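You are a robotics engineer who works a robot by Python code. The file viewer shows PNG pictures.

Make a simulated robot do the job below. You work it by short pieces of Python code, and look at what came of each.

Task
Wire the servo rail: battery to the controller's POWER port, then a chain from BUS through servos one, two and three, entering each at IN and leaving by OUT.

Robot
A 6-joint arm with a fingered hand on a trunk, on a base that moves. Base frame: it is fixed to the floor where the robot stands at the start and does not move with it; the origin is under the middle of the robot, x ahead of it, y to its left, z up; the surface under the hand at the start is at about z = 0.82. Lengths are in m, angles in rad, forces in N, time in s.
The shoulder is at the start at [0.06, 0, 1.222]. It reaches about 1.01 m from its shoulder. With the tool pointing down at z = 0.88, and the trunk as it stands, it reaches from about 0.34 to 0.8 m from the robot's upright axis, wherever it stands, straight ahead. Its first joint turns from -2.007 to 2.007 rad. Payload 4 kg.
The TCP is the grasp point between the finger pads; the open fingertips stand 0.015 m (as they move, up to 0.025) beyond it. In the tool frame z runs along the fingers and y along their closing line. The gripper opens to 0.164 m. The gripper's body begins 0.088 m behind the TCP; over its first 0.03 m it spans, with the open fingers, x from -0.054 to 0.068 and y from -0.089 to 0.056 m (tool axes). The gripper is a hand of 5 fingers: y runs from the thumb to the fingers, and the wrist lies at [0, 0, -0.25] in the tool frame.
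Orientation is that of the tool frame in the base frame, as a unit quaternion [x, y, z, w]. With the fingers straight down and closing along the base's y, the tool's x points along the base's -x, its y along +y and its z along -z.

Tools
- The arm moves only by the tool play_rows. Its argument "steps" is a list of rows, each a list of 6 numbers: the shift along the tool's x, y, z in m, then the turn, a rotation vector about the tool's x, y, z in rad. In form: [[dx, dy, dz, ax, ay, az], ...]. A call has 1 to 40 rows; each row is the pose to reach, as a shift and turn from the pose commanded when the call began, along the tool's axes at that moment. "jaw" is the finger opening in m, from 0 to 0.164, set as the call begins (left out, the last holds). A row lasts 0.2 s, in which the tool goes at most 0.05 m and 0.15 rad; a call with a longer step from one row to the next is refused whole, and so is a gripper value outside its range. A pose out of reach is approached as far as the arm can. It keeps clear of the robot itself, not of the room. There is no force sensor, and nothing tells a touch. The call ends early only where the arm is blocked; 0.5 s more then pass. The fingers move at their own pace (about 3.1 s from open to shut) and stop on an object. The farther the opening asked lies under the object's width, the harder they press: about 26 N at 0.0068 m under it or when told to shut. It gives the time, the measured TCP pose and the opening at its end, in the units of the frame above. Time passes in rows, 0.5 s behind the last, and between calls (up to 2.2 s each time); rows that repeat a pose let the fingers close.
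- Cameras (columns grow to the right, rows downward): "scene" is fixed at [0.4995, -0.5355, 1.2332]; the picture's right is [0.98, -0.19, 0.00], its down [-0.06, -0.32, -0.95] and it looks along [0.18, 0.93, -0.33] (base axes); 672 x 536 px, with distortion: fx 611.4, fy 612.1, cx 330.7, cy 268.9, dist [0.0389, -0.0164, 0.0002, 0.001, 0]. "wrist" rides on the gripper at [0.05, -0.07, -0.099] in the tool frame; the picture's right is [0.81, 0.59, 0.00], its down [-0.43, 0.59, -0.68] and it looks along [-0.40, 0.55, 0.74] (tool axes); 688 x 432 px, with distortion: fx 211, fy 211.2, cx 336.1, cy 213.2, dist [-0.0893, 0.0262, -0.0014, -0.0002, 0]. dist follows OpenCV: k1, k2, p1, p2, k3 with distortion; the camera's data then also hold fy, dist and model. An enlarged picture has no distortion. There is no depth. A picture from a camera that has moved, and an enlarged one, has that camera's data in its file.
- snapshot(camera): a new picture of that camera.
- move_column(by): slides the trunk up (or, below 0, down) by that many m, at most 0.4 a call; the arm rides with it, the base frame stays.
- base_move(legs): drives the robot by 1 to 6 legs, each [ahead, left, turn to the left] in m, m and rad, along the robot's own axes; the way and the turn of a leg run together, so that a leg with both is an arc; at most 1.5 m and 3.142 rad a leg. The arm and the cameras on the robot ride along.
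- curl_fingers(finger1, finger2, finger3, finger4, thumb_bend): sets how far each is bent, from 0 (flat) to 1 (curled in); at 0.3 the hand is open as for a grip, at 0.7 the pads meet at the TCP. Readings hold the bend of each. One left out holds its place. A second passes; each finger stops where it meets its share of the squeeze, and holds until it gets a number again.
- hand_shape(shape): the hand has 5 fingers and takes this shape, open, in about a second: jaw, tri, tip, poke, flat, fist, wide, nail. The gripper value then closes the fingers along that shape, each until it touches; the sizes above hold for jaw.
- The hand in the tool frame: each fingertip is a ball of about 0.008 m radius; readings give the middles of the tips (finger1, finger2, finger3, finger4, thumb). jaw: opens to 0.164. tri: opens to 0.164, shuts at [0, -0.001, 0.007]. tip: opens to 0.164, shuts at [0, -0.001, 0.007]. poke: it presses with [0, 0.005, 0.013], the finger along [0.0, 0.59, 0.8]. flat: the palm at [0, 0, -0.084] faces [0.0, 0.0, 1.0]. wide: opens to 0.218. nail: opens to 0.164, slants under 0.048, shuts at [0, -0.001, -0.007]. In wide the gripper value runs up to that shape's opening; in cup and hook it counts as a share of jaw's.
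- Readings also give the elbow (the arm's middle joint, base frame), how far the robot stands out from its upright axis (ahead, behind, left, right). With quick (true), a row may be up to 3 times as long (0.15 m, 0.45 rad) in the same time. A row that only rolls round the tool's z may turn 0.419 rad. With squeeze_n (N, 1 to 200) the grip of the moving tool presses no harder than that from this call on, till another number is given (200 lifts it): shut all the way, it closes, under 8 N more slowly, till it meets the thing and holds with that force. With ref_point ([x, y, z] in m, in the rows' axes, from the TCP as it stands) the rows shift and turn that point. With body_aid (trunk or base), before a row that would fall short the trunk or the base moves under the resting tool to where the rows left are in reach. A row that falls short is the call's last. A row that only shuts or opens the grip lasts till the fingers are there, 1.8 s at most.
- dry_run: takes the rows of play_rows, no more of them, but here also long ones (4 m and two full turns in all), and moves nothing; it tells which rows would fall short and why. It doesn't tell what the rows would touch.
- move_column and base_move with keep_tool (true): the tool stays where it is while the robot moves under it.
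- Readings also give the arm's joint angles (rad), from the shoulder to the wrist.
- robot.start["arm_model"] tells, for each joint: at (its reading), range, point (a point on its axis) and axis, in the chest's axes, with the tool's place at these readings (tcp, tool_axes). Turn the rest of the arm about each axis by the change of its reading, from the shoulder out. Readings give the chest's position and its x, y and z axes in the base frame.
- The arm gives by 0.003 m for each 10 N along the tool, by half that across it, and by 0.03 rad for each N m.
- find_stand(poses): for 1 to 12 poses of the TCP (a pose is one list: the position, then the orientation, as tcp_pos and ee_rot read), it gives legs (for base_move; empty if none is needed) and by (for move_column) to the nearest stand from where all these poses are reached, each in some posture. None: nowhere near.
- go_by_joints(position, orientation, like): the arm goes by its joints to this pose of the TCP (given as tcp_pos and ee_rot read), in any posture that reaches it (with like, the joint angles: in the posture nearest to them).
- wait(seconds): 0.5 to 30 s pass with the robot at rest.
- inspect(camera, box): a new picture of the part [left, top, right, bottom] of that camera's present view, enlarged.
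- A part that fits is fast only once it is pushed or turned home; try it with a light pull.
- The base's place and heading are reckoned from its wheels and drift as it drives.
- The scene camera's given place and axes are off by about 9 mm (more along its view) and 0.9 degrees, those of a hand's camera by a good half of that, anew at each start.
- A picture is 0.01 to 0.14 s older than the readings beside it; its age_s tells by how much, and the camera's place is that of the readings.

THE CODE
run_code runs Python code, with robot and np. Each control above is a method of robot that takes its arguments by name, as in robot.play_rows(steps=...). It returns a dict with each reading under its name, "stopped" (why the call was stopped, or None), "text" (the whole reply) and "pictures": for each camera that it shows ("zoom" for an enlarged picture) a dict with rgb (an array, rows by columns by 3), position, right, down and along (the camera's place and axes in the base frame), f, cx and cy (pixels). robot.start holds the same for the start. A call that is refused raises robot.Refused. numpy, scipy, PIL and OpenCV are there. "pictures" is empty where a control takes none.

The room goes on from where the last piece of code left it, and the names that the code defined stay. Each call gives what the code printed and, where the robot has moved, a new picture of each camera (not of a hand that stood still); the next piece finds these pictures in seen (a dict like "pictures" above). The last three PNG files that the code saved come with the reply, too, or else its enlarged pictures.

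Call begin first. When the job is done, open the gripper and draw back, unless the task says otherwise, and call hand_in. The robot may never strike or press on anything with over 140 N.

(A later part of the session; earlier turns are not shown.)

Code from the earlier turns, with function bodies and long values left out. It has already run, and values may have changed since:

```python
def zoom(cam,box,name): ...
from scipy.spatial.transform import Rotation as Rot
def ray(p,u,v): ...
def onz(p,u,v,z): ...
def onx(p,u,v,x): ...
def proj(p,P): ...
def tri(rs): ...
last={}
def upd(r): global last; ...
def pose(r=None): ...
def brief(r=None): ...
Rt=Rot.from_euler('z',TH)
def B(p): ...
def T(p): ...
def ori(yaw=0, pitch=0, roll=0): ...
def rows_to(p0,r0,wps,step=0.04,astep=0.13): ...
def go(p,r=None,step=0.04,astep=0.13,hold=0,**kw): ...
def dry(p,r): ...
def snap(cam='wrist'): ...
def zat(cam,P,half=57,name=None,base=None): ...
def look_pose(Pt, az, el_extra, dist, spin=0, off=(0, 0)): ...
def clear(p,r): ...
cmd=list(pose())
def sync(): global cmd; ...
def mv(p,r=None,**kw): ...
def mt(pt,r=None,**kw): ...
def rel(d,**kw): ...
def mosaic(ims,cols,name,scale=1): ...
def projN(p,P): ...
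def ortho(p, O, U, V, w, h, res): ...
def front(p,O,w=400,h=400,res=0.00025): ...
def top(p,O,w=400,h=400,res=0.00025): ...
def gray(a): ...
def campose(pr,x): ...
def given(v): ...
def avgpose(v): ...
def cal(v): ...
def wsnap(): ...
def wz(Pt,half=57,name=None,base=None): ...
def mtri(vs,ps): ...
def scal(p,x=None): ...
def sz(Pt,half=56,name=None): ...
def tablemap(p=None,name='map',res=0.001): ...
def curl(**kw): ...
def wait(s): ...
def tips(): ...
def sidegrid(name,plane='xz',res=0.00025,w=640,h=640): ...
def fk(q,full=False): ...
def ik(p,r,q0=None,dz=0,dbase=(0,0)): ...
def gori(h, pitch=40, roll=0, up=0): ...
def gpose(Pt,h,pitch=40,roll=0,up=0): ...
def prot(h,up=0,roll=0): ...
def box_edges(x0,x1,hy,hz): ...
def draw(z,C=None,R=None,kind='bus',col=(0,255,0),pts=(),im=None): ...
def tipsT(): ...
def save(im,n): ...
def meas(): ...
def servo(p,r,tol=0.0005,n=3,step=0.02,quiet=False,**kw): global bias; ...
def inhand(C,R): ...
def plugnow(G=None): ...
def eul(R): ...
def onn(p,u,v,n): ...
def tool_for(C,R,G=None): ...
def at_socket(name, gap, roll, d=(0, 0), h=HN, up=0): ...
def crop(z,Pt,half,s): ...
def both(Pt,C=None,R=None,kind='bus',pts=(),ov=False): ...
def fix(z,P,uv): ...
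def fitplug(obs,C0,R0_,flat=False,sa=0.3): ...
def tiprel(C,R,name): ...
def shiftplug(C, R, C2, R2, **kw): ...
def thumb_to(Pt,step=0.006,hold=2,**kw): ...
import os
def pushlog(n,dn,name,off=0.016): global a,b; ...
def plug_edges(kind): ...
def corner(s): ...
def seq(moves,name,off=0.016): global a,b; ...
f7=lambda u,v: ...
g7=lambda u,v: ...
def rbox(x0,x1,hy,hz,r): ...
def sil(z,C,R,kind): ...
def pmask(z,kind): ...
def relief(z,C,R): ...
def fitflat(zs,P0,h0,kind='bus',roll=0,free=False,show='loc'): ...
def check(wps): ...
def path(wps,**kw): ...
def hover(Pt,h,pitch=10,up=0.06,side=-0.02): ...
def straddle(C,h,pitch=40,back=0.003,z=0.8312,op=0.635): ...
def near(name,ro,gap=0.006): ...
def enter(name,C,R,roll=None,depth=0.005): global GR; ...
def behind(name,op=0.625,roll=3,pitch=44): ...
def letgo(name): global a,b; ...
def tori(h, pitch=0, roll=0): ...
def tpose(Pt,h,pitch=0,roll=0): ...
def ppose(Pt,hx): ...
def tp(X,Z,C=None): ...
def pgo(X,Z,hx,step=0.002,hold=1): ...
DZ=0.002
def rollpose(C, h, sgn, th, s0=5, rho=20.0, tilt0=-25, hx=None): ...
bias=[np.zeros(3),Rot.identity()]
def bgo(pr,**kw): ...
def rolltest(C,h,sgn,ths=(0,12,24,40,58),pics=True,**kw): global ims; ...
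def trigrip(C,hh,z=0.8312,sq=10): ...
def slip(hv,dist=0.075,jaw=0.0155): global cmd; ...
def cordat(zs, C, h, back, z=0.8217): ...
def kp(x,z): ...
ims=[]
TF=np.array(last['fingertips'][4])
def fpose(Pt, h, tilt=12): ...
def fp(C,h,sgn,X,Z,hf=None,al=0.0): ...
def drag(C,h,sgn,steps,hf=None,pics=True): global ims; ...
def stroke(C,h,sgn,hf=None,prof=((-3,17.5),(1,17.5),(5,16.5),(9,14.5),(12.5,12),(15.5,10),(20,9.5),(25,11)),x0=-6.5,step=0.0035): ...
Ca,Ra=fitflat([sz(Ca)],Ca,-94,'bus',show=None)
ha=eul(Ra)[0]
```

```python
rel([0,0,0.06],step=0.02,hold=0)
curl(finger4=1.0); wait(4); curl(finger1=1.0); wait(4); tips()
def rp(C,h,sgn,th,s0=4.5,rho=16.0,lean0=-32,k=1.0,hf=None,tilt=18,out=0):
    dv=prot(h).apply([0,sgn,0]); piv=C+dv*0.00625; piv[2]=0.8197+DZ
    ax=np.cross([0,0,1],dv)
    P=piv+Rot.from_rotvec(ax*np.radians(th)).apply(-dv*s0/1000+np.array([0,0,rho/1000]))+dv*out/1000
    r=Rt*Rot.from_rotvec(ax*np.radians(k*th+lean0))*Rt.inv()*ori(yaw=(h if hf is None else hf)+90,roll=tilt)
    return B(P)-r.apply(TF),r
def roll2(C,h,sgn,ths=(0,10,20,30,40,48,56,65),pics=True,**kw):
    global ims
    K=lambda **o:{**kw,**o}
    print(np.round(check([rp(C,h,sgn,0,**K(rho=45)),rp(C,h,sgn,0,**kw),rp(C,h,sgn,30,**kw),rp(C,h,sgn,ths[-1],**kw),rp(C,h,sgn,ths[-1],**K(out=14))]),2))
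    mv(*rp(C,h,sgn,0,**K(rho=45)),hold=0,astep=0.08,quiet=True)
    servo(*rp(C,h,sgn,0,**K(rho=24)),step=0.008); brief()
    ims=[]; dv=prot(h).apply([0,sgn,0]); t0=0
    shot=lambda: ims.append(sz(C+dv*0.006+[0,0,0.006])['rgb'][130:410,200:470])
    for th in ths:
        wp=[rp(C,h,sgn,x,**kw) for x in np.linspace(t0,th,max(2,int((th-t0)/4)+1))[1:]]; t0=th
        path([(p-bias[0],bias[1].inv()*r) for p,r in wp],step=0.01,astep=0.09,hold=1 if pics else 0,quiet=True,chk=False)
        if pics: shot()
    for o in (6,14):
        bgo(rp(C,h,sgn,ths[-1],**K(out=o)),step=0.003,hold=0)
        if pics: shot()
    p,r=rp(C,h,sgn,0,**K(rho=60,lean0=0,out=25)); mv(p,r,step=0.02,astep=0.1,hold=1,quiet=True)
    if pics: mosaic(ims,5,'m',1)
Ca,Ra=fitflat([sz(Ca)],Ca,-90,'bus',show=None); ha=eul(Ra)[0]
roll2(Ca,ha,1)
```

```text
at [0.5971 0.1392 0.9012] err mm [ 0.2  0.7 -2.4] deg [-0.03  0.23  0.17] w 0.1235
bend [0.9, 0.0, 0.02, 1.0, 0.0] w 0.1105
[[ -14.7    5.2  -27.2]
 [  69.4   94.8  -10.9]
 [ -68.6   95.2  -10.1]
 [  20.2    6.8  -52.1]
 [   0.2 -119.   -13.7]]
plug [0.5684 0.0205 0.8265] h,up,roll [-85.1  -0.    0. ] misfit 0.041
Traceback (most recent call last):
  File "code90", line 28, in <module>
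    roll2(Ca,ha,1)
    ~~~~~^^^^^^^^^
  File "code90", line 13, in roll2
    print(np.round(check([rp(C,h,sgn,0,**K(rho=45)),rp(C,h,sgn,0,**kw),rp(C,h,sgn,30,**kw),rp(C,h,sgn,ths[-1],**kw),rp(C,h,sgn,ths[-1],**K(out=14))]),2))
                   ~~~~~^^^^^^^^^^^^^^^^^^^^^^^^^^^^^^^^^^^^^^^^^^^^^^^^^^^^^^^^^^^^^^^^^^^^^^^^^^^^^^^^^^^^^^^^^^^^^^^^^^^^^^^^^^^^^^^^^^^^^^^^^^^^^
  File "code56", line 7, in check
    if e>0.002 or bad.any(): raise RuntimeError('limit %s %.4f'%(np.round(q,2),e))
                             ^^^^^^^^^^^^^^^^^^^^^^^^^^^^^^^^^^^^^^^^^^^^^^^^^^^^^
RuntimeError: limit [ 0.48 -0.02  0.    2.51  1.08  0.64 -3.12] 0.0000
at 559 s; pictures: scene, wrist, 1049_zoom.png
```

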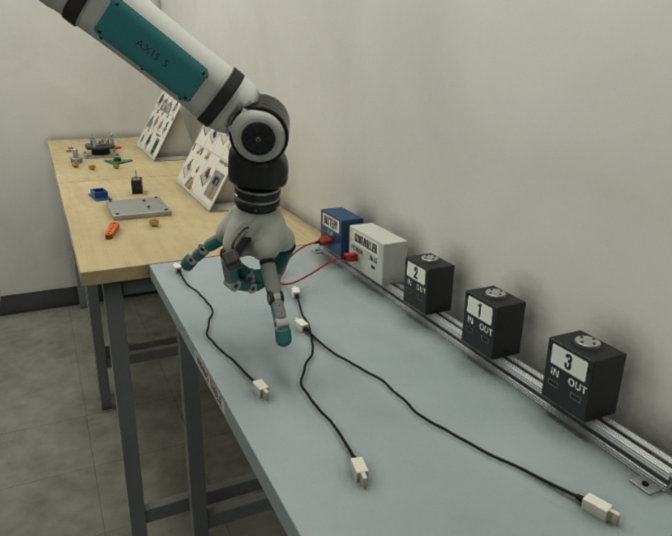

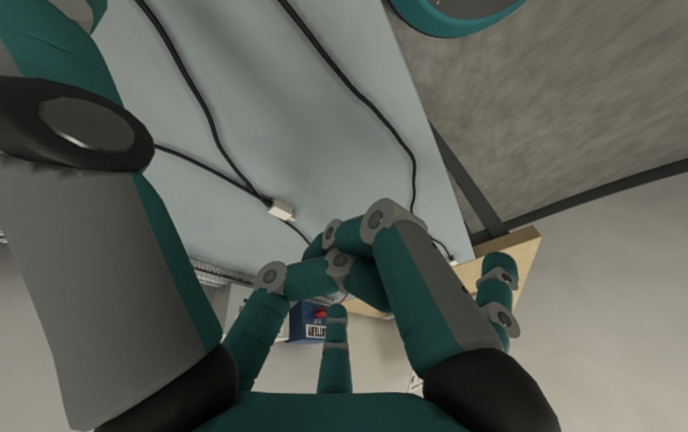

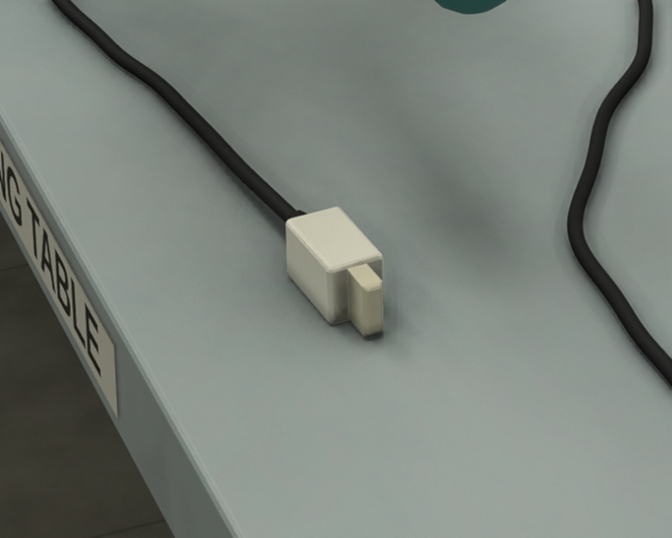

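```python
s=robot.snapshot(camera='scene'); w=robot.snapshot(camera='wrist')
print(s['text'])
from PIL import Image
Image.fromarray(s['pictures']['scene']['rgb']).save('s.png')
Image.fromarray(w['pictures']['wrist']['rgb']).save('w.png')
```

```text
zoom (cam, box, name)
ray (p, u, v)
onz (p, u, v, z)
onx (p, u, v, x)
proj (p, P)
tri (rs)
upd (r)
pose (r=None)
brief (r=None)
B (p)
T (p)
ori (yaw=0, pitch=0, roll=0)
rows_to (p0, r0, wps, step=0.04, astep=0.13)
go (p, r=None, step=0.04, astep=0.13, hold=0, **kw)
dry (p, r)
snap (cam='wrist')
zat (cam, P, half=57, name=None, base=None)
look_pose (Pt, az, el_extra, dist, spin=0, off=(0, 0))
clear (p, r)
sync ()
path (wps, **kw)
mv (p, r=None, **kw)
mt (pt, r=None, **kw)
rel (d, **kw)
mosaic (ims, cols, name, scale=1)
projN (p, P)
ortho (p, O, U, V, w, h, res)
front (p, O, w=400, h=400, res=0.00025)
top (p, O, w=400, h=400, res=0.00025)
least_squares (fun, x0, jac='2-point', bounds=(-inf, inf), method='trf', ftol=1e-08, xtol=1e-08, gtol=1e-08, x_scale=None, loss='linear', f_scale=1.0, diff_step=None, tr_solver=None, tr_options=None, jac_sparsity=None, max_nfev=None, verbose=0, args=(), kwargs=None, callback=None, workers=None)
gray (a)
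f (P, h, ro)
tp (X, Z, C=None)
campose (pr, x)
given (v)
avgpose (v)
cal (v)
wsnap ()
wz (Pt, half=57, name=None, base=None)
mtri (vs, ps)
scal (p, x=None)
sz (Pt, half=56, name=None)
tablemap (p=None, name='map', res=0.001)
curl (**kw)
wait (s)
tips ()
sidegrid (name, plane='xz', res=0.00025, w=640, h=640)
fk (q, full=False)
ik (p, r, q0=None, dz=0, dbase=(0, 0))
gori (h, pitch=40, roll=0, up=0)
gpose (Pt, h, pitch=40, roll=0, up=0)
prot (h, up=0, roll=0)
box_edges (x0, x1, hy, hz)
plug_edges (kind)
draw (z, C=None, R=None, kind='bus', col=(0, 255, 0), pts=(), im=None)
tipsT ()
save (im, n)
meas ()
servo (p, r, tol=0.0005, n=3, step=0.02, quiet=False, **kw)
inhand (C, R)
plugnow (G=None)
corner (s)
eul (R)
fitplug (obs, C0, R0_, flat=False, sa=0.3)
onn (p, u, v, n)
tool_for (C, R, G=None)
at_socket (name, gap, roll, d=(0, 0), h=0.7, up=0)
crop (z, Pt, half, s)
both (Pt, C=None, R=None, kind='bus', pts=(), ov=False)
fix (z, P, uv)
tiprel (C, R, name)
shiftplug (C, R, C2, R2, **kw)
thumb_to (Pt, step=0.006, hold=2, **kw)
pushlog (n, dn, name, off=0.016)
seq (moves, name, off=0.016)
f7 (u, v)
g7 (u, v)
minimize (fun, x0, args=(), method=None, jac=None, hess=None, hessp=None, bounds=None, constraints=(), tol=None, callback=None, options=None)
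rbox (x0, x1, hy, hz, r)
sil (z, C, R, kind)
pmask (z, kind)
relief (z, C, R)
fitflat (zs, P0, h0, kind='bus', roll=0, free=False, show='loc')
hover (Pt, h, pitch=10, up=0.06, side=-0.02)
check (wps)
straddle (C, h, pitch=40, back=0.003, z=0.8312, op=0.635)
near (name, ro, gap=0.006)
enter (name, C, R, roll=None, depth=0.005)
behind (name, op=0.625, roll=3, pitch=44)
letgo (name)
tori (h, pitch=0, roll=0)
tpose (Pt, h, pitch=0, roll=0)
ppose (Pt, hx)
pgo (X, Z, hx, step=0.002, hold=1)
rollpose (C, h, sgn, th, s0=5, rho=20.0, tilt0=-25, hx=None)
bgo (pr, **kw)
rolltest (C, h, sgn, ths=(0, 12, 24, 40, 58), pics=True, **kw)
trigrip (C, hh, z=0.8312, sq=10)
slip (hv, dist=0.075, jaw=0.0155)
cordat (zs, C, h, back, z=0.8217)
kp (x, z)
fpose (Pt, h, tilt=12)
fp (C, h, sgn, X, Z, hf=None, al=0.0)
drag (C, h, sgn, steps, hf=None, pics=True)
stroke (C, h, sgn, hf=None, prof=((-3, 17.5), (1, 17.5), (5, 16.5), (9, 14.5), (12.5, 12), (15.5, 10), (20, 9.5), (25, 11)), x0=-6.5, step=0.0035)
rp (C, h, sgn, th, s0=4.5, rho=16.0, lean0=-32, k=1.0, hf=None, tilt=18, out=0)
taken
at 559 s; pictures: s.png, w.png
```

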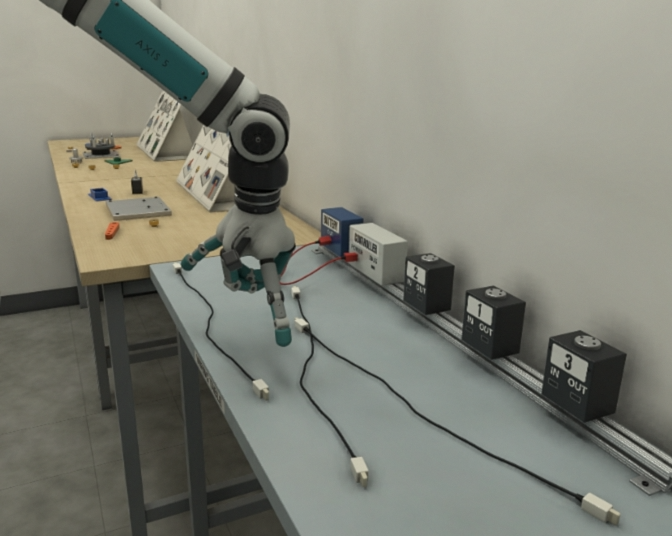

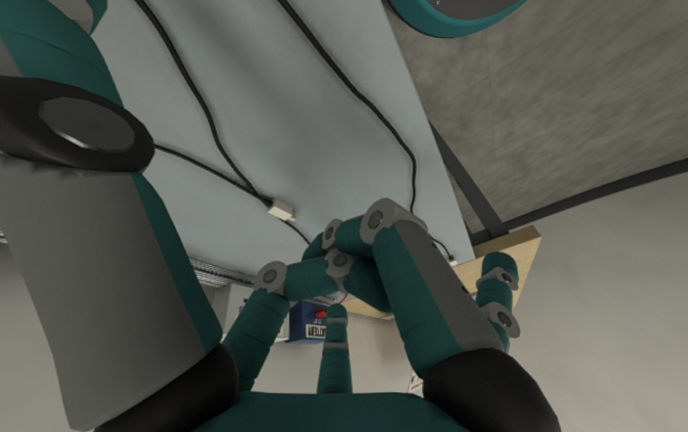

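```python
mv(*tpose(np.array([0.60,0.09,0.93]),-85),hold=1)
curl(finger1=0.0); wait(1.0); curl(finger4=0.0); wait(1.5); tips()
TP=[];FP=[]
curl(finger2=0.45,finger3=0.45,thumb_bend=0.6); wait(1)
for b_ in (0.6,0.64,0.67,0.70,0.73,0.76,0.8):
    curl(thumb_bend=b_); TP.append([b_,last['bend'][4],*last['fingertips'][4]])
curl(thumb_bend=0.45); curl(finger2=0.6,finger3=0.6)
for b_ in (0.6,0.64,0.67,0.70,0.73,0.76,0.8):
    curl(finger2=b_,finger3=b_); FP.append([b_,last['bend'][1],*last['fingertips'][1],*last['fingertips'][2]])
print(np.array(TP)); print(np.array(FP)); 
upd(robot.hand_shape(shape='tri')); tips(); brief()
```

```text
Traceback (most recent call last):
  File "code95", line 1, in <module>
    mv(*tpose(np.array([0.60,0.09,0.93]),-85),hold=1)
    ~~^^^^^^^^^^^^^^^^^^^^^^^^^^^^^^^^^^^^^^^^^^^^^^^
  File "code10", line 24, in mv
    return path([(p,cmd[1] if r is None else r)],**kw)
  File "code56", line 11, in path
    if kw.pop('chk',True): check(wps)
                           ~~~~~^^^^^
  File "code56", line 7, in check
    if e>0.002 or bad.any(): raise RuntimeError('limit %s %.4f'%(np.round(q,2),e))
                             ^^^^^^^^^^^^^^^^^^^^^^^^^^^^^^^^^^^^^^^^^^^^^^^^^^^^^
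RuntimeError: limit [ 0.22  0.19  0.    1.97  0.04  1.02 -3.11] 0.0000
at 559 s; pictures: none, as the robot has not moved
```

```python
mv(*tpose(np.array([0.60,0.06,0.93]),95),hold=1)
curl(finger1=0.0); wait(1.0); curl(finger4=0.0); wait(1.5); tips()
TP=[];FP=[]
curl(finger2=0.45,finger3=0.45,thumb_bend=0.6); wait(1)
for b_ in (0.6,0.64,0.67,0.70,0.73,0.76,0.8):
    curl(thumb_bend=b_); TP.append([b_,last['bend'][4],*last['fingertips'][4]])
curl(thumb_bend=0.45); curl(finger2=0.6,finger3=0.6)
for b_ in (0.6,0.64,0.67,0.70,0.73,0.76,0.8):
    curl(finger2=b_,finger3=b_); FP.append([b_,last['bend'][1],*last['fingertips'][1],*last['fingertips'][2]])
print(np.array(TP)); print(np.array(FP)); 
upd(robot.hand_shape(shape='tri')); tips(); brief()
```

```text
at [0.6007 0.06   0.9352] err mm [-0.8 -0.1 -1.8] deg [-0.19 -0.31  0.13] w 0.1104
bend [0.01, 0.0, 0.02, 0.39, 0.0] w 0.1237
[[ 111.8  -35.8  -10.9]
 [  69.4   94.8  -10.9]
 [ -68.6   95.2  -10.1]
 [ -66.6  -21.9   10.1]
 [   0.2 -119.   -13.7]]
[[ 0.6     0.6     0.0001 -0.029   0.0072]
 [ 0.64    0.64   -0.0001 -0.0201  0.0071]
 [ 0.67    0.67    0.     -0.0155  0.0077]
 [ 0.7     0.7    -0.0004 -0.0082  0.0068]
 [ 0.73    0.73   -0.0003 -0.0032  0.0032]
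 [ 0.76    0.76   -0.0001  0.0026  0.0001]
 [ 0.8     0.8     0.0001  0.0086 -0.0056]]
[[ 0.6     0.6     0.0162  0.023   0.0062 -0.0169  0.0226  0.0064]
 [ 0.64    0.64    0.0122  0.0168  0.0062 -0.0123  0.0168  0.0069]
 [ 0.67    0.67    0.0085  0.0111  0.007  -0.008   0.0119  0.0056]
 [ 0.7     0.69    0.0068  0.0068  0.0079 -0.0069  0.0072  0.0076]
 [ 0.73    0.71    0.0051  0.0029  0.0055 -0.0054  0.0032  0.0056]
 [ 0.76    0.73    0.0062 -0.0004  0.0025 -0.0057 -0.0006  0.    ]
 [ 0.8     0.76    0.0056 -0.005  -0.0025 -0.0051 -0.0048 -0.003 ]]
bend [0.0, 0.33, 0.33, 0.0, 0.33] w 0.1545
[[ 112.1  -36.6   -9.4]
 [  50.6   68.     9.2]
 [ -49.2   67.8    9. ]
 [-113.3  -36.7  -10.8]
 [   0.1  -88.5    6.7]]
t 585.4 tcp [0.5698, 0.1995, 0.9351] q [0.582, 0.813, -0.001, 0.003] w 0.1545 J [0.291, 0.18, 0.0, 1.962, -0.002, 0.997, -0.379]
at 586 s; pictures: scene, wrist
```

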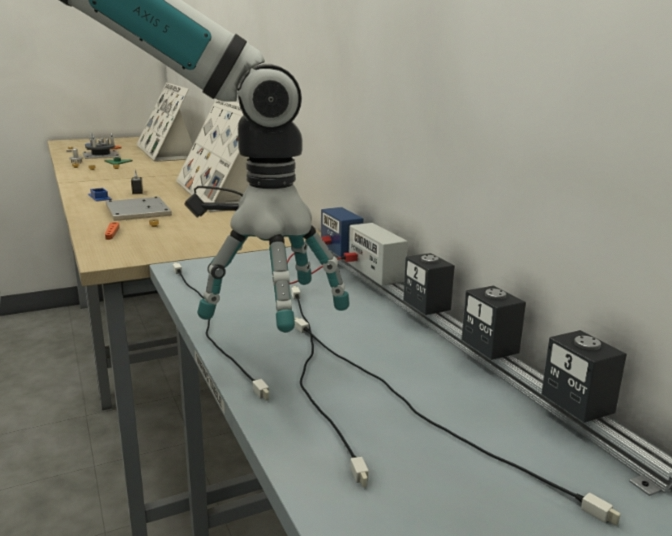

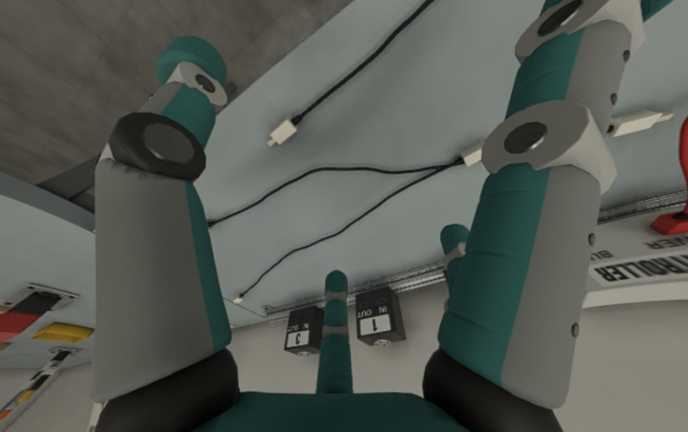

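```python
mv(*tpose(np.array([Ca[0],Ca[1]+0.028,0.875]),95),hold=2,jaw=0.03)
zs=[wz(Ca+[0,0.01,0],57),sz(Ca+[0,0.01,0])]
Ca,Ra=fitflat(zs,Ca,ha,'bus'); ha=eul(Ra)[0]
for bk in (0.022,0.028,0.034):
    print(bk,cordat(zs,Ca,ha,bk,z=0.825), cordat(zs,Ca,ha,bk,z=0.8235)[2])
tips()
```

```text
at [0.5711 0.0478 0.8809] err mm [ 1.2 -0.9 -1.1] deg [-0.34 -0.14  0.23] w 0.1067
plug [0.5681 0.0193 0.8265] h,up,roll [-84.4  -0.    0. ] misfit 0.14
0.022 (array([0.566 , 0.0412, 0.825 ]), array([0.9952, 0.0976, 0.    ]), array([0.0006, 0.0044])) [0.0012 0.0051]
0.028 (array([0.5654, 0.0471, 0.825 ]), array([0.9952, 0.0976, 0.    ]), array([0.0005, 0.0008])) [0.0011 0.0051]
0.034 (array([0.5648, 0.0531, 0.825 ]), array([0.9952, 0.0976, 0.    ]), array([0.0003, 0.0007])) [0.0009 0.0018]
bend [0.0, 0.46, 0.47, 0.0, 0.41] w 0.1067
[[ 110.6  -35.5   -9.4]
 [  32.9   45.6    6.8]
 [ -32.3   44.5    7.3]
 [-113.3  -36.7  -10.8]
 [  -0.3  -63.8    7.4]]
at 588 s; pictures: scene, wrist, loc.png
```

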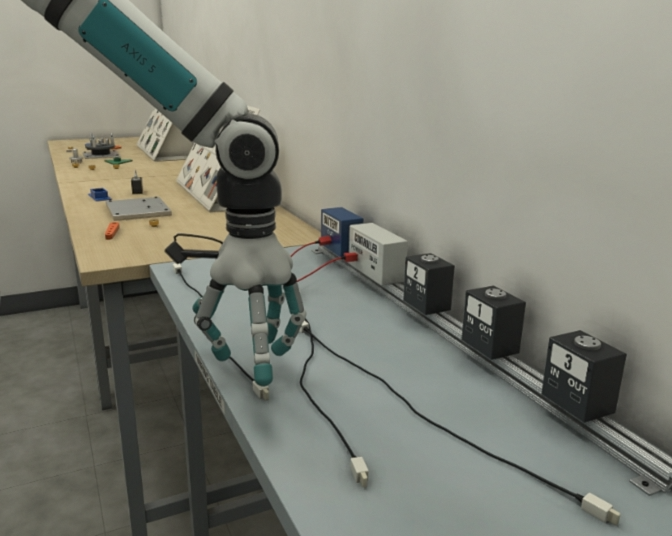

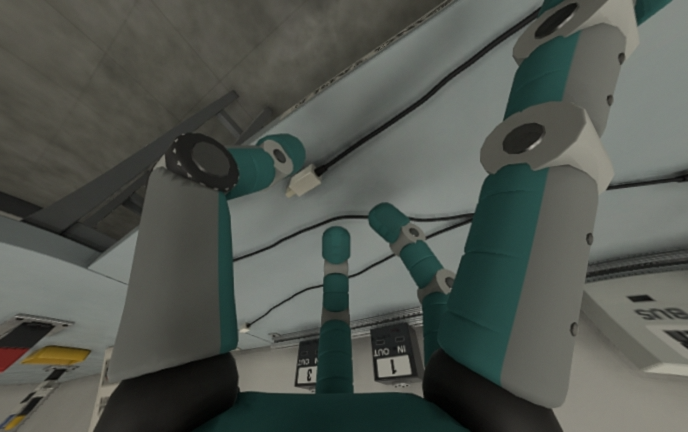

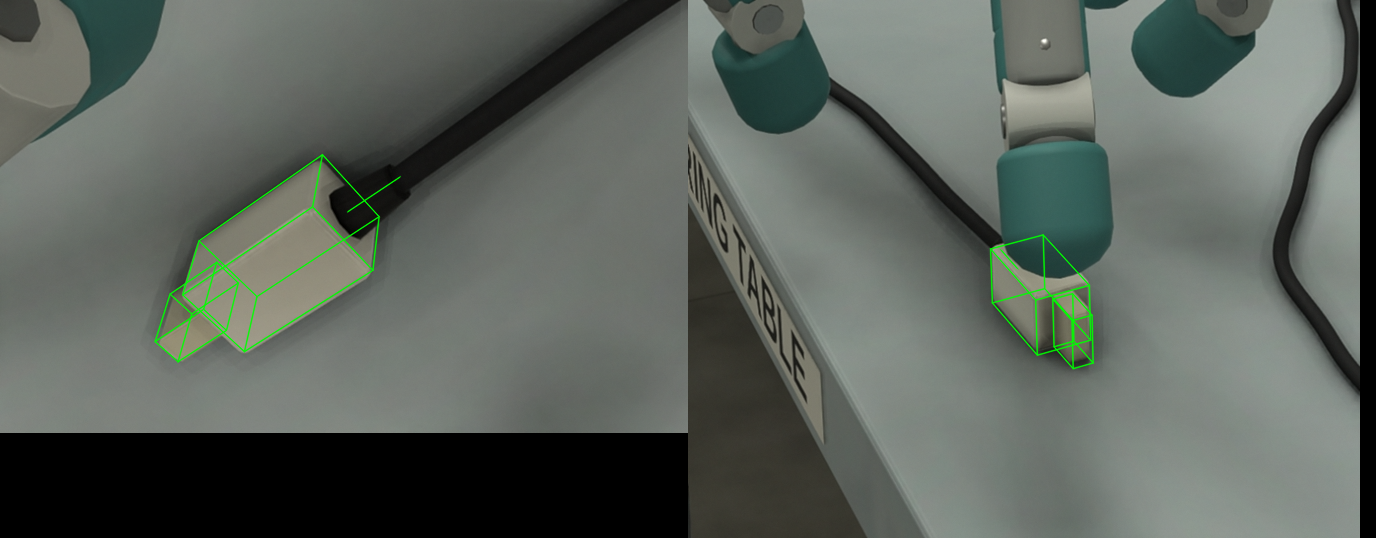

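```python
Pc=Ca+prot(ha).apply([-0.028,0.0006,0]); Pc[2]=0.8303
mv(cmd[0],hold=8,jaw=0.018,quiet=True); wait(0.5); tips()
servo(*tpose(Pc+[0,0,0.012],ha+180),step=0.01,n=2)
servo(*tpose(Pc,ha+180),step=0.004,n=2)
a,b=both(Ca); im0=[a['rgb'],b['rgb']]
mv(cmd[0],hold=5,jaw=0.0,squeeze_n=6,quiet=True); tips()
a,b=both(Ca); os.remove('a.png'); os.remove('b.png'); mosaic(im0+[a['rgb'],b['rgb']],2,'m',0.7)
```

```text
bend [0.01, 0.66, 0.66, 0.01, 0.66] w 0.0178
[[ 110.5  -35.4   -7.1]
 [   9.9   13.     5.7]
 [  -9.5   13.5    6. ]
 [-110.1  -34.4   -8.4]
 [  -0.3  -18.1    7. ]]
  pinch at [0.5666 0.0439 0.8421] err mm [ 0.1  1.1 -0.1] deg [ 0.32 -0.16  0.47] its 2 bias [ 1.1 -0.3  0.1]
  pinch at [0.5655 0.0425 0.8296] err mm [-1.  -0.3 -0.7] deg [ 0.03 -0.53  0.04] its 2 bias [ 0.4 -0.2 -0.3]
bend [0.17, 0.67, 0.68, 0.16, 0.7] w 0.0001
[[ 100.1  -31.9    1.2]
 [   5.     1.4    9.6]
 [  -5.1    2.8   10.4]
 [-100.7  -32.3   -0.2]
 [   0.3   -4.9    7.1]]
at 597 s; pictures: scene, wrist, m.png
```

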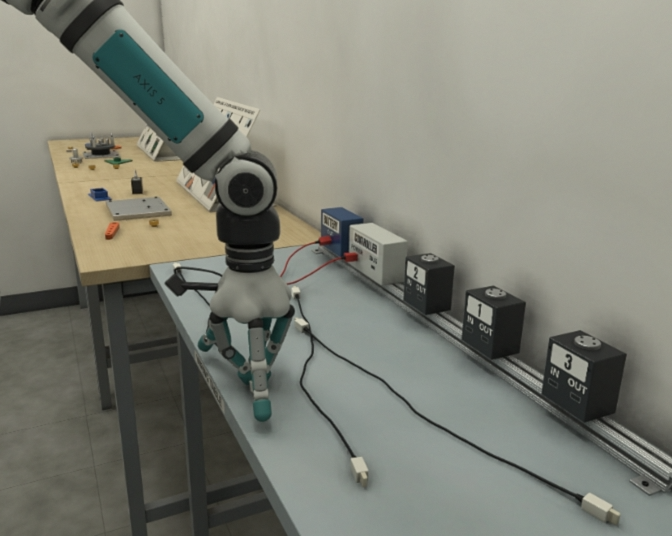

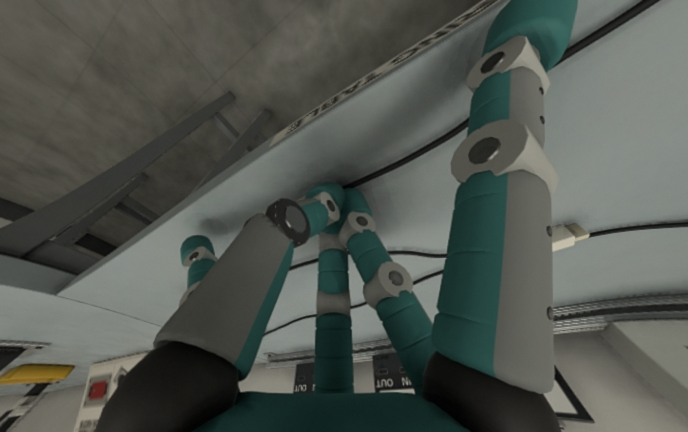

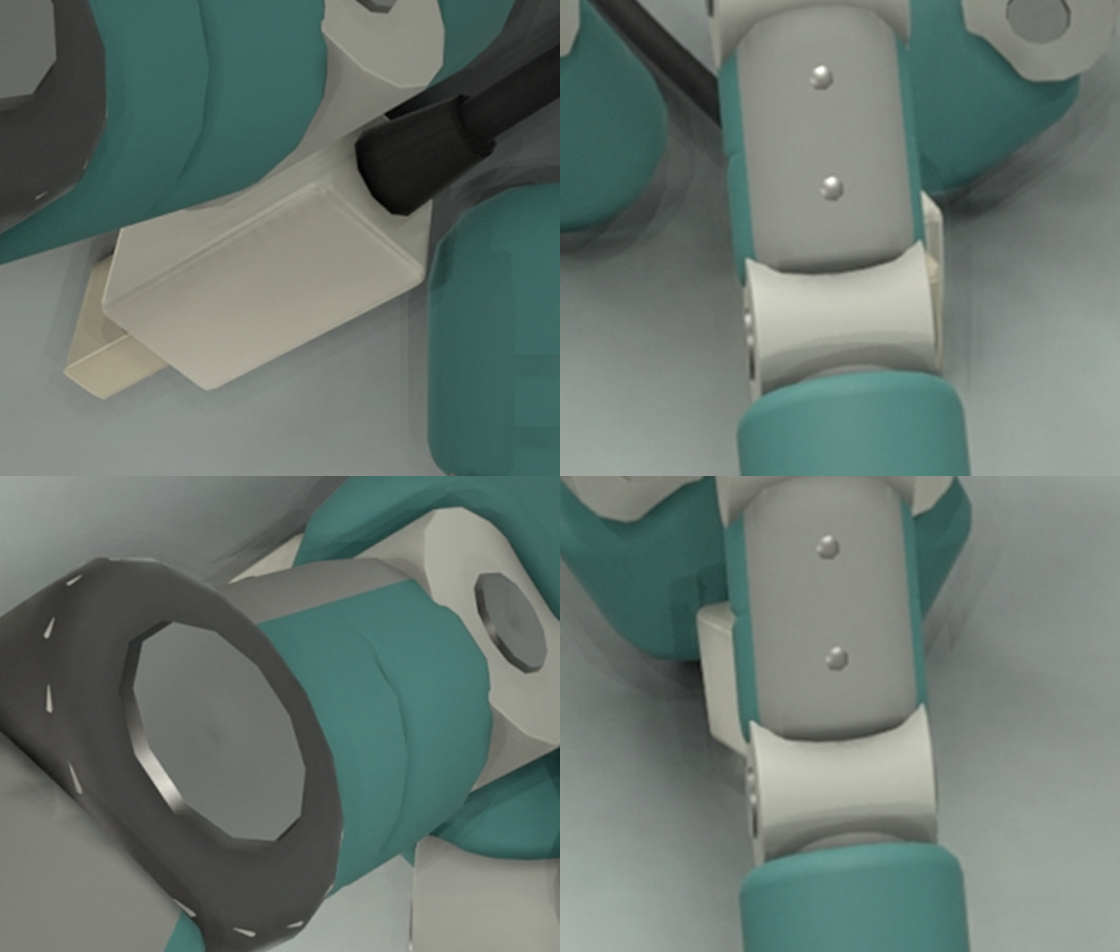

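```python
rel([0,0,0.012],step=0.003,hold=2); tips()
a,b=both(Ca+[0,0.01,0.008])
```

```text
at [0.5673 0.0474 0.8482] err mm [ 0.2 -0.1 -1.4] deg [-0.08  0.27  0.04] w 0.0001
bend [0.11, 0.68, 0.67, 0.09, 0.7] w 0.0001
[[ 106.6  -34.1   -5.4]
 [   5.     1.4    9.6]
 [  -6.     3.2    9.8]
 [-108.8  -34.5   -6.8]
 [   0.4   -6.2    6.5]]
at 600 s; pictures: scene, wrist, a.png, b.png
```

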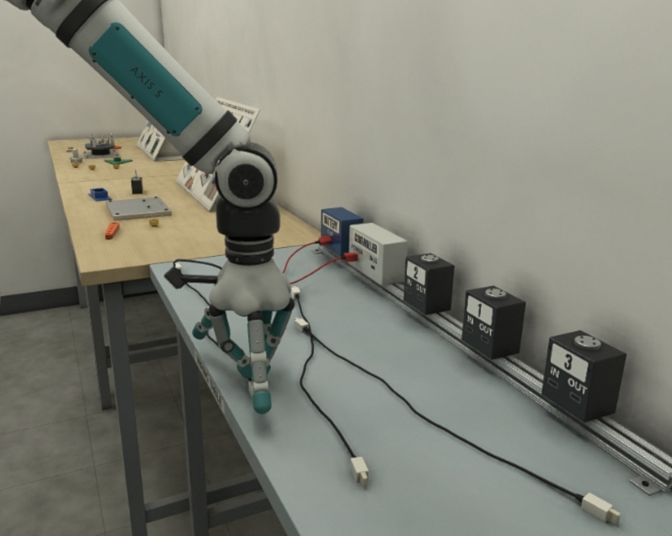

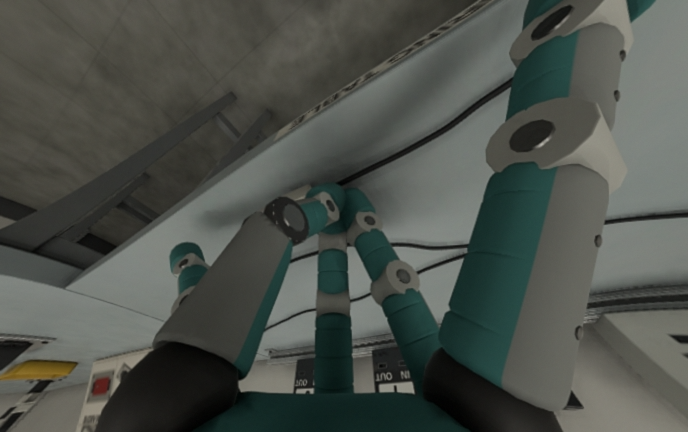

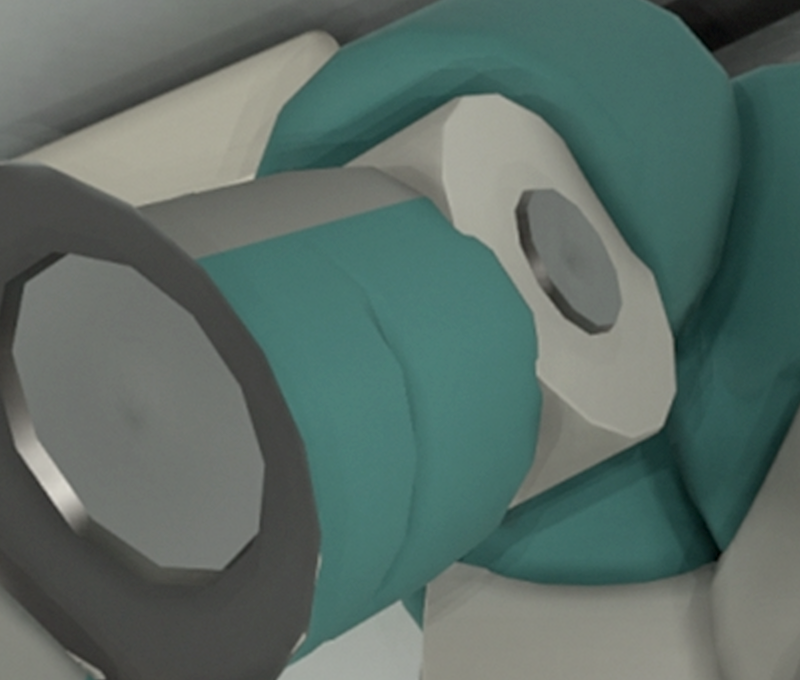

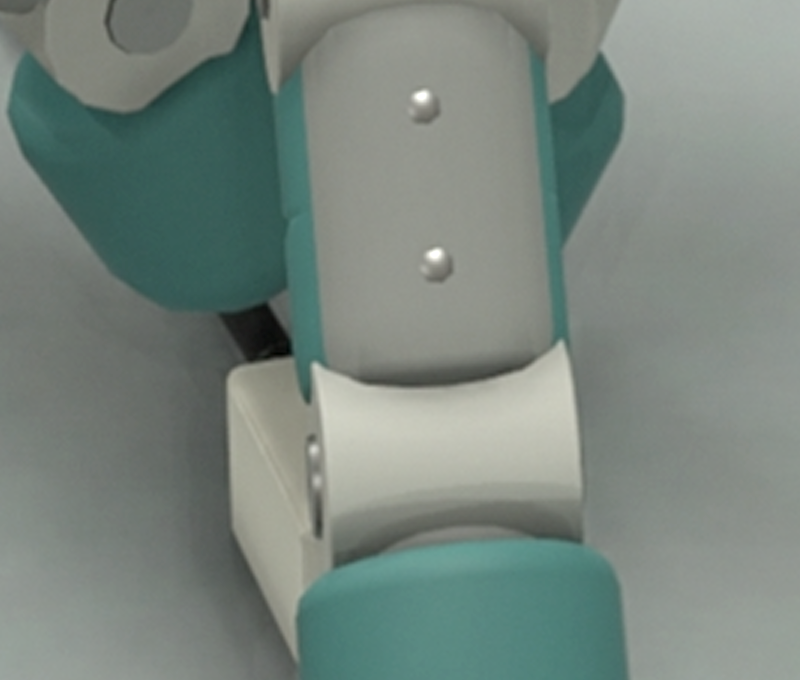

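```python
rel([0,0,0.07],step=0.02,hold=0,jaw=0.05,squeeze_n=200)
curl(finger1=0.0,finger2=0.0,finger3=0.0,finger4=0.0,thumb_bend=0.0); wait(3.0)
curl(finger4=1.0); wait(4.0); curl(finger1=0.9); wait(3.5); tips()
for dz in (0,0.08,-0.06):
  for sgn in (1,-1):
    q=np.array([0.234, 0.213, 0.0, 2.032, 0.248, 0.963, -1.97]); o=[]
    for ln in (0,-10,-18,-25):
        q,e=ik(*rp(Ca,ha,sgn,0,lean0=ln,tilt=15),q0=q,dz=dz); o.append((ln,np.round(q[[3,4,5,6]],2).tolist()))
    print(dz,sgn,o)
```

```text
at [0.5669 0.048  0.9201] err mm [-0.1  0.5  0.5] deg [-0.    0.18  0.04] w 0.0502
bend [0.87, 0.0, 0.0, 1.0, 0.0] w 0.1094
[[ -13.7    5.2  -21.7]
 [  68.5   94.4  -11.2]
 [ -68.8   95.1  -10.8]
 [  20.5    6.7  -48.1]
 [  -0.8 -119.7  -13.4]]
0 1 [(0, [2.15, 0.32, 0.87, -2.17]), (-10, [2.28, 0.48, 0.72, -2.38]), (-18, [2.38, 0.69, 0.61, -2.64]), (-25, [2.46, 0.94, 0.55, -2.93])]
0 -1 [(0, [2.16, 0.32, 0.87, -2.17]), (-10, [2.03, 0.22, 1.04, -2.03]), (-18, [1.92, 0.16, 1.18, -1.94]), (-25, [1.82, 0.13, 1.31, -1.88])]
0.08 1 [(0, [2.16, 0.38, 0.69, -2.26]), (-10, [2.29, 0.64, 0.54, -2.57]), (-18, [2.39, 0.98, 0.45, -2.97]), (-25, [2.46, 1.35, 0.45, -3.4])]
0.08 -1 [(0, [2.18, 0.39, 0.69, -2.27]), (-10, [2.04, 0.25, 0.87, -2.08]), (-18, [1.92, 0.18, 1.02, -1.97]), (-25, [1.82, 0.14, 1.15, -1.9])]
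-0.06 1 [(0, [2.11, 0.29, 1.02, -2.11]), (-10, [2.24, 0.41, 0.86, -2.28]), (-18, [2.34, 0.56, 0.75, -2.47]), (-25, [2.43, 0.74, 0.68, -2.69])]
-0.06 -1 [(0, [2.12, 0.29, 1.02, -2.12]), (-10, [1.99, 0.2, 1.18, -1.99]), (-18, [1.88, 0.16, 1.31, -1.92]), (-25, [1.79, 0.13, 1.43, -1.86])]
at 618 s; pictures: scene, wrist
```

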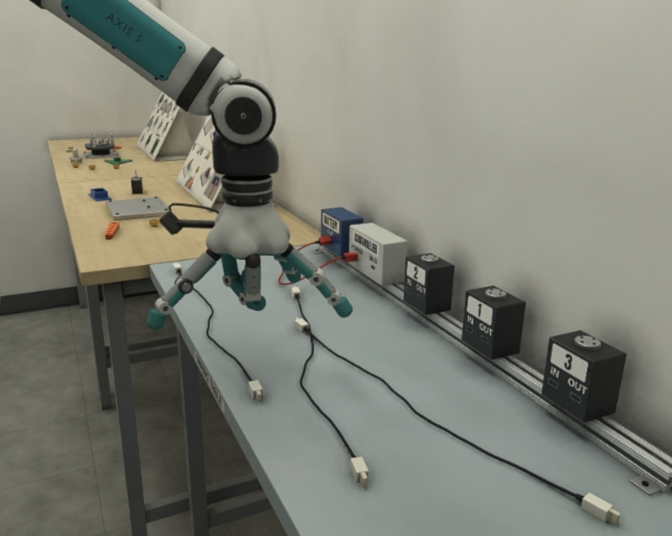

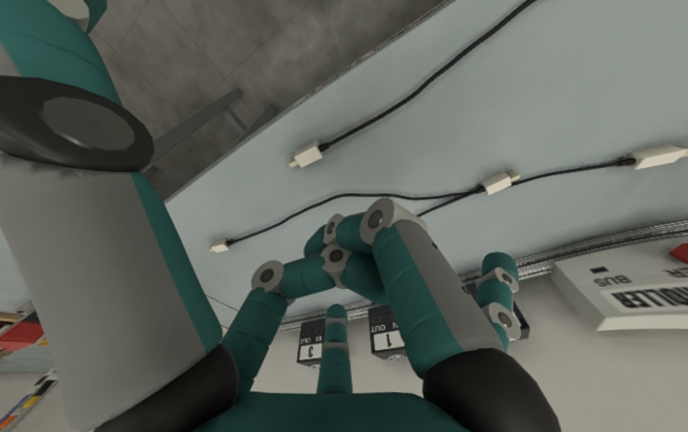

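```python
P=Ca+[-0.006,-0.002,0]
Ca,Ra=fitflat([wz(P,57),sz(P)],P,ha-4,'bus'); ha=eul(Ra)[0]
mv(*rp(Ca,ha,1,0,rho=75,lean0=0,tilt=15),hold=0,astep=0.12,quiet=True)
roll2(Ca,ha,1,lean0=-22,k=0.72,s0=3.5,tilt=15,rho=16.3)
```

```text
plug [0.5614 0.0201 0.8265] h,up,roll [-93.  -0.   0.] misfit 0.065
[ 0.22  0.61  0.    1.67  0.19  1.33 -1.77]
  pinch at [0.571  0.1384 0.857 ] err mm [ 0.3 -0.1 -0.5] deg [ 0.39  0.04 -0.04] its 3 bias [-1.1  0.1 -0.3]
t 624.6 tcp [0.5155, 0.2664, 0.862] q [-0.113, 0.967, 0.148, 0.176] w 0.1094 J [0.356, 0.049, 0.0, 2.435, 0.82, 0.517, -2.62]
at 636 s; pictures: scene, wrist, loc.png, m.png
```

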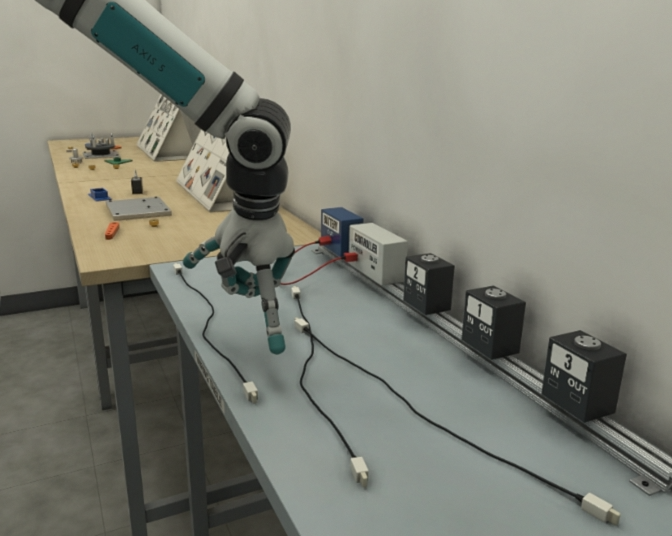

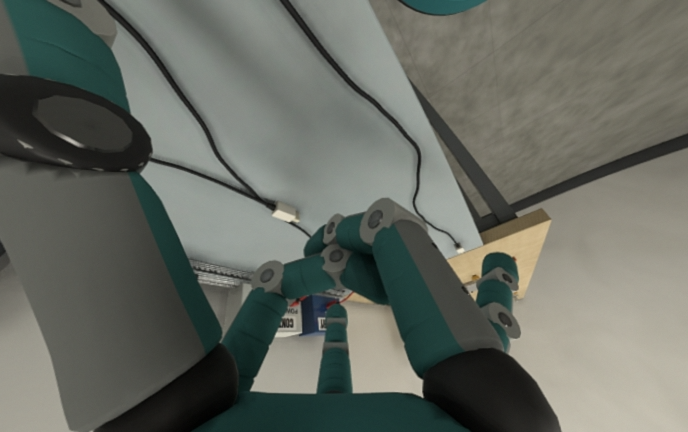

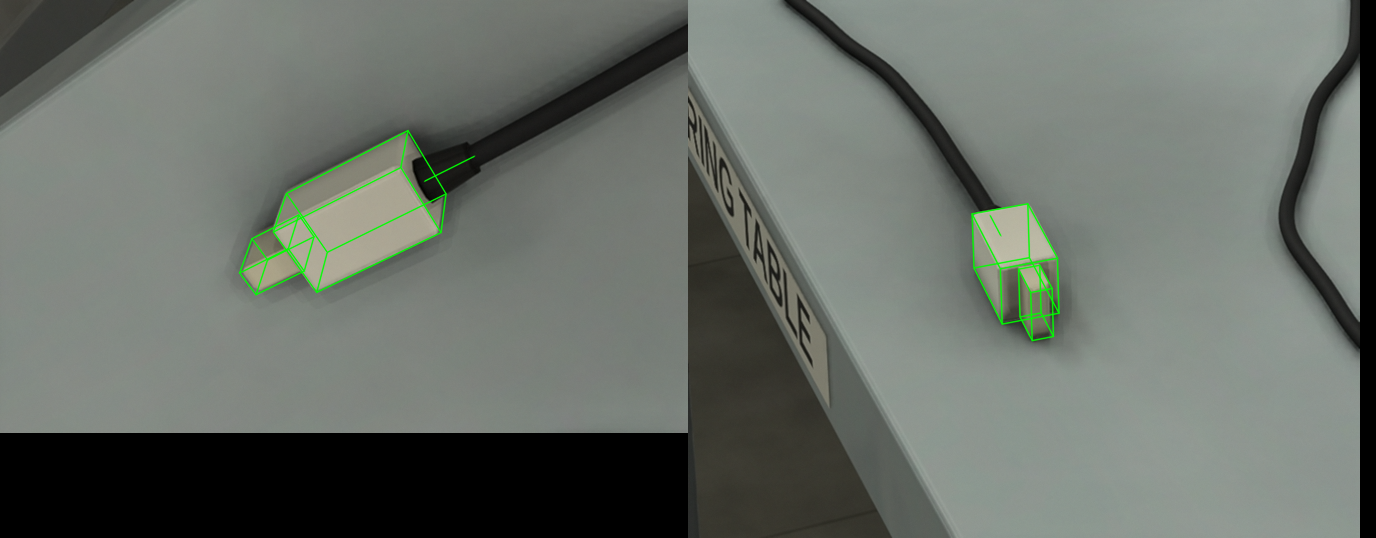

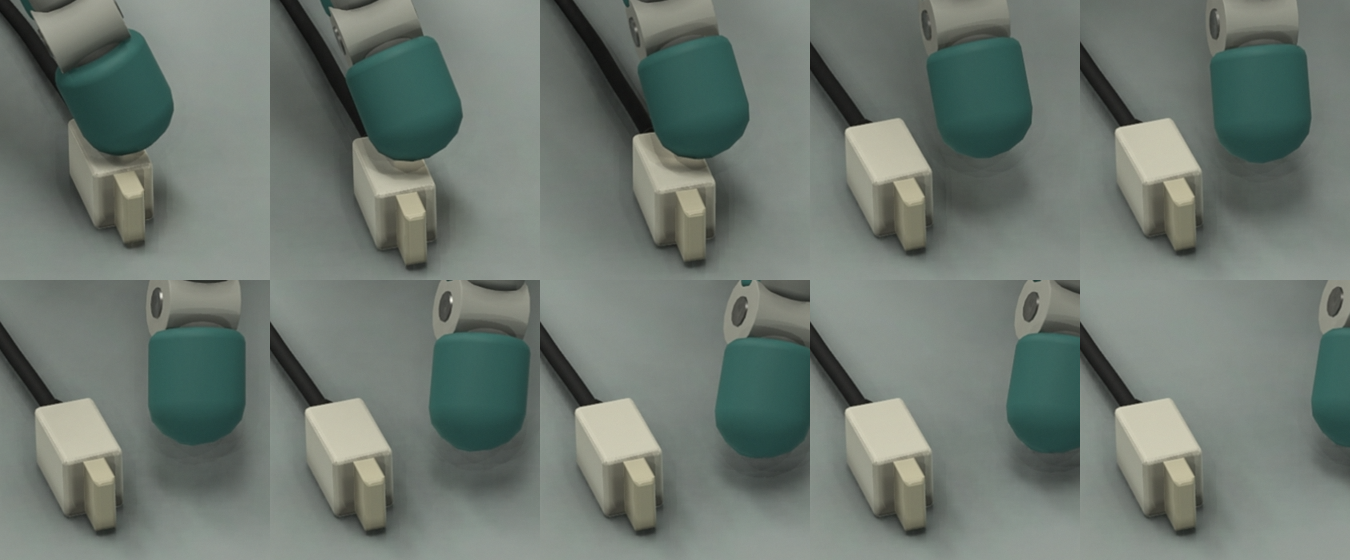

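```python
mv(*tpose(np.array([0.62,0.30,1.02]),20),hold=1)
curl(finger1=0.0); wait(2.5); curl(finger4=0.0); wait(2.5)
tablemap()
print(last['chest position'])
def Jq(p,r,dz=0,q0=None):
    q,e=ik(p,r,q0=q0 if q0 is not None else [0.2,0.3,0,2,0,0.9,-1.5],dz=dz); return np.round(q[[0,1,3,4,5,6]],2).tolist(),round(e,3)
for nm,P,h in [('Bn',[0.799,-0.312,0.831],-74),('Bf',[0.69,0.19,0.831],90),('Cn',[0.613,-0.173,0.831],-90),('x',[0.76,0.2,0.831],90),('x',[0.63,0.3,0.831],90),('x',[0.76,-0.15,0.831],-90),('x',[0.76,-0.15,0.831],-60)]:
    for dz in (0,-0.12):
        print(nm,P,h,dz,'lean',Jq(*gpose(np.array(P),h,40),dz),'tri',Jq(*tpose(np.array(P),h if h>0 else h+180),dz))
```

```text
at [0.6196 0.2976 1.0246] err mm [-0.9 -0.9 -2.4] deg [ 0.01 -0.23  0.14] w 0.1151
[0.0491, 0.2107, 1.0329]
Bn [0.799, -0.312, 0.831] -74 0 lean ([0.53, 1.0, 1.06, -0.78, 0.69, -3.74], np.float64(0.0)) tri ([0.66, 1.39, 0.21, -0.0, 1.45, -0.94], np.float64(0.045))
Bn [0.799, -0.312, 0.831] -74 -0.12 lean ([0.53, 0.87, 1.0, -0.64, 0.84, -3.93], np.float64(0.0)) tri ([0.66, 1.24, 0.21, -0.0, 1.57, -0.94], np.float64(0.058))
Bf [0.69, 0.19, 0.831] 90 0 lean ([0.3, 0.65, 1.7, 0.74, 1.15, -1.05], np.float64(0.0)) tri ([0.0, 0.5, 1.78, -0.0, 0.86, -0.0], np.float64(0.0))
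Bf [0.69, 0.19, 0.831] 90 -0.12 lean ([0.3, 0.47, 1.66, 0.69, 1.33, -0.89], np.float64(0.0)) tri ([0.0, 0.34, 1.68, -0.0, 1.11, -0.0], np.float64(0.0))
Cn [0.613, -0.173, 0.831] -90 0 lean ([0.42, 0.53, 1.92, -1.12, 0.71, -2.98], np.float64(0.0)) tri ([0.67, 0.62, 1.58, -0.0, 0.93, -0.67], np.float64(0.0))
Cn [0.613, -0.173, 0.831] -90 -0.12 lean ([0.42, 0.32, 1.87, -0.9, 0.85, -3.29], np.float64(0.0)) tri ([0.67, 0.48, 1.49, -0.0, 1.17, -0.67], np.float64(0.0))
x [0.76, 0.2, 0.831] 90 0 lean ([0.25, 0.8, 1.43, 0.73, 1.21, -0.93], np.float64(0.0)) tri ([-0.01, 0.67, 1.5, -0.0, 0.97, 0.01], np.float64(0.0))
x [0.76, 0.2, 0.831] 90 -0.12 lean ([0.25, 0.64, 1.38, 0.69, 1.38, -0.79], np.float64(0.0)) tri ([-0.01, 0.54, 1.4, -0.0, 1.2, 0.01], np.float64(0.0))
x [0.63, 0.3, 0.831] 90 0 lean ([0.11, 0.49, 2.0, 0.88, 0.97, -1.06], np.float64(0.0)) tri ([-0.22, 0.4, 1.95, -0.0, 0.79, 0.22], np.float64(0.0))
x [0.63, 0.3, 0.831] 90 -0.12 lean ([0.11, 0.27, 1.95, 0.77, 1.15, -0.83], np.float64(0.0)) tri ([-0.22, 0.22, 1.85, -0.0, 1.07, 0.22], np.float64(0.0))
x [0.76, -0.15, 0.831] -90 0 lean ([0.29, 0.82, 1.4, -0.89, 0.91, -3.18], np.float64(0.0)) tri ([0.51, 0.94, 1.03, -0.0, 1.17, -0.51], np.float64(0.0))
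x [0.76, -0.15, 0.831] -90 -0.12 lean ([0.29, 0.66, 1.35, -0.79, 1.06, -3.37], np.float64(0.0)) tri ([0.51, 0.85, 0.89, -0.0, 1.4, -0.51], np.float64(0.0))
x [0.76, -0.15, 0.831] -60 0 lean ([0.37, 0.66, 1.7, -1.13, 0.46, -3.39], np.float64(0.0)) tri ([0.51, 0.94, 1.04, -0.0, 1.17, -1.04], np.float64(0.0))
x [0.76, -0.15, 0.831] -60 -0.12 lean ([0.37, 0.47, 1.65, -0.8, 0.6, -3.77], np.float64(0.0)) tri ([0.51, 0.84, 0.9, -0.0, 1.4, -1.04], np.float64(0.0))
at 649 s; pictures: scene, wrist, map.png
```

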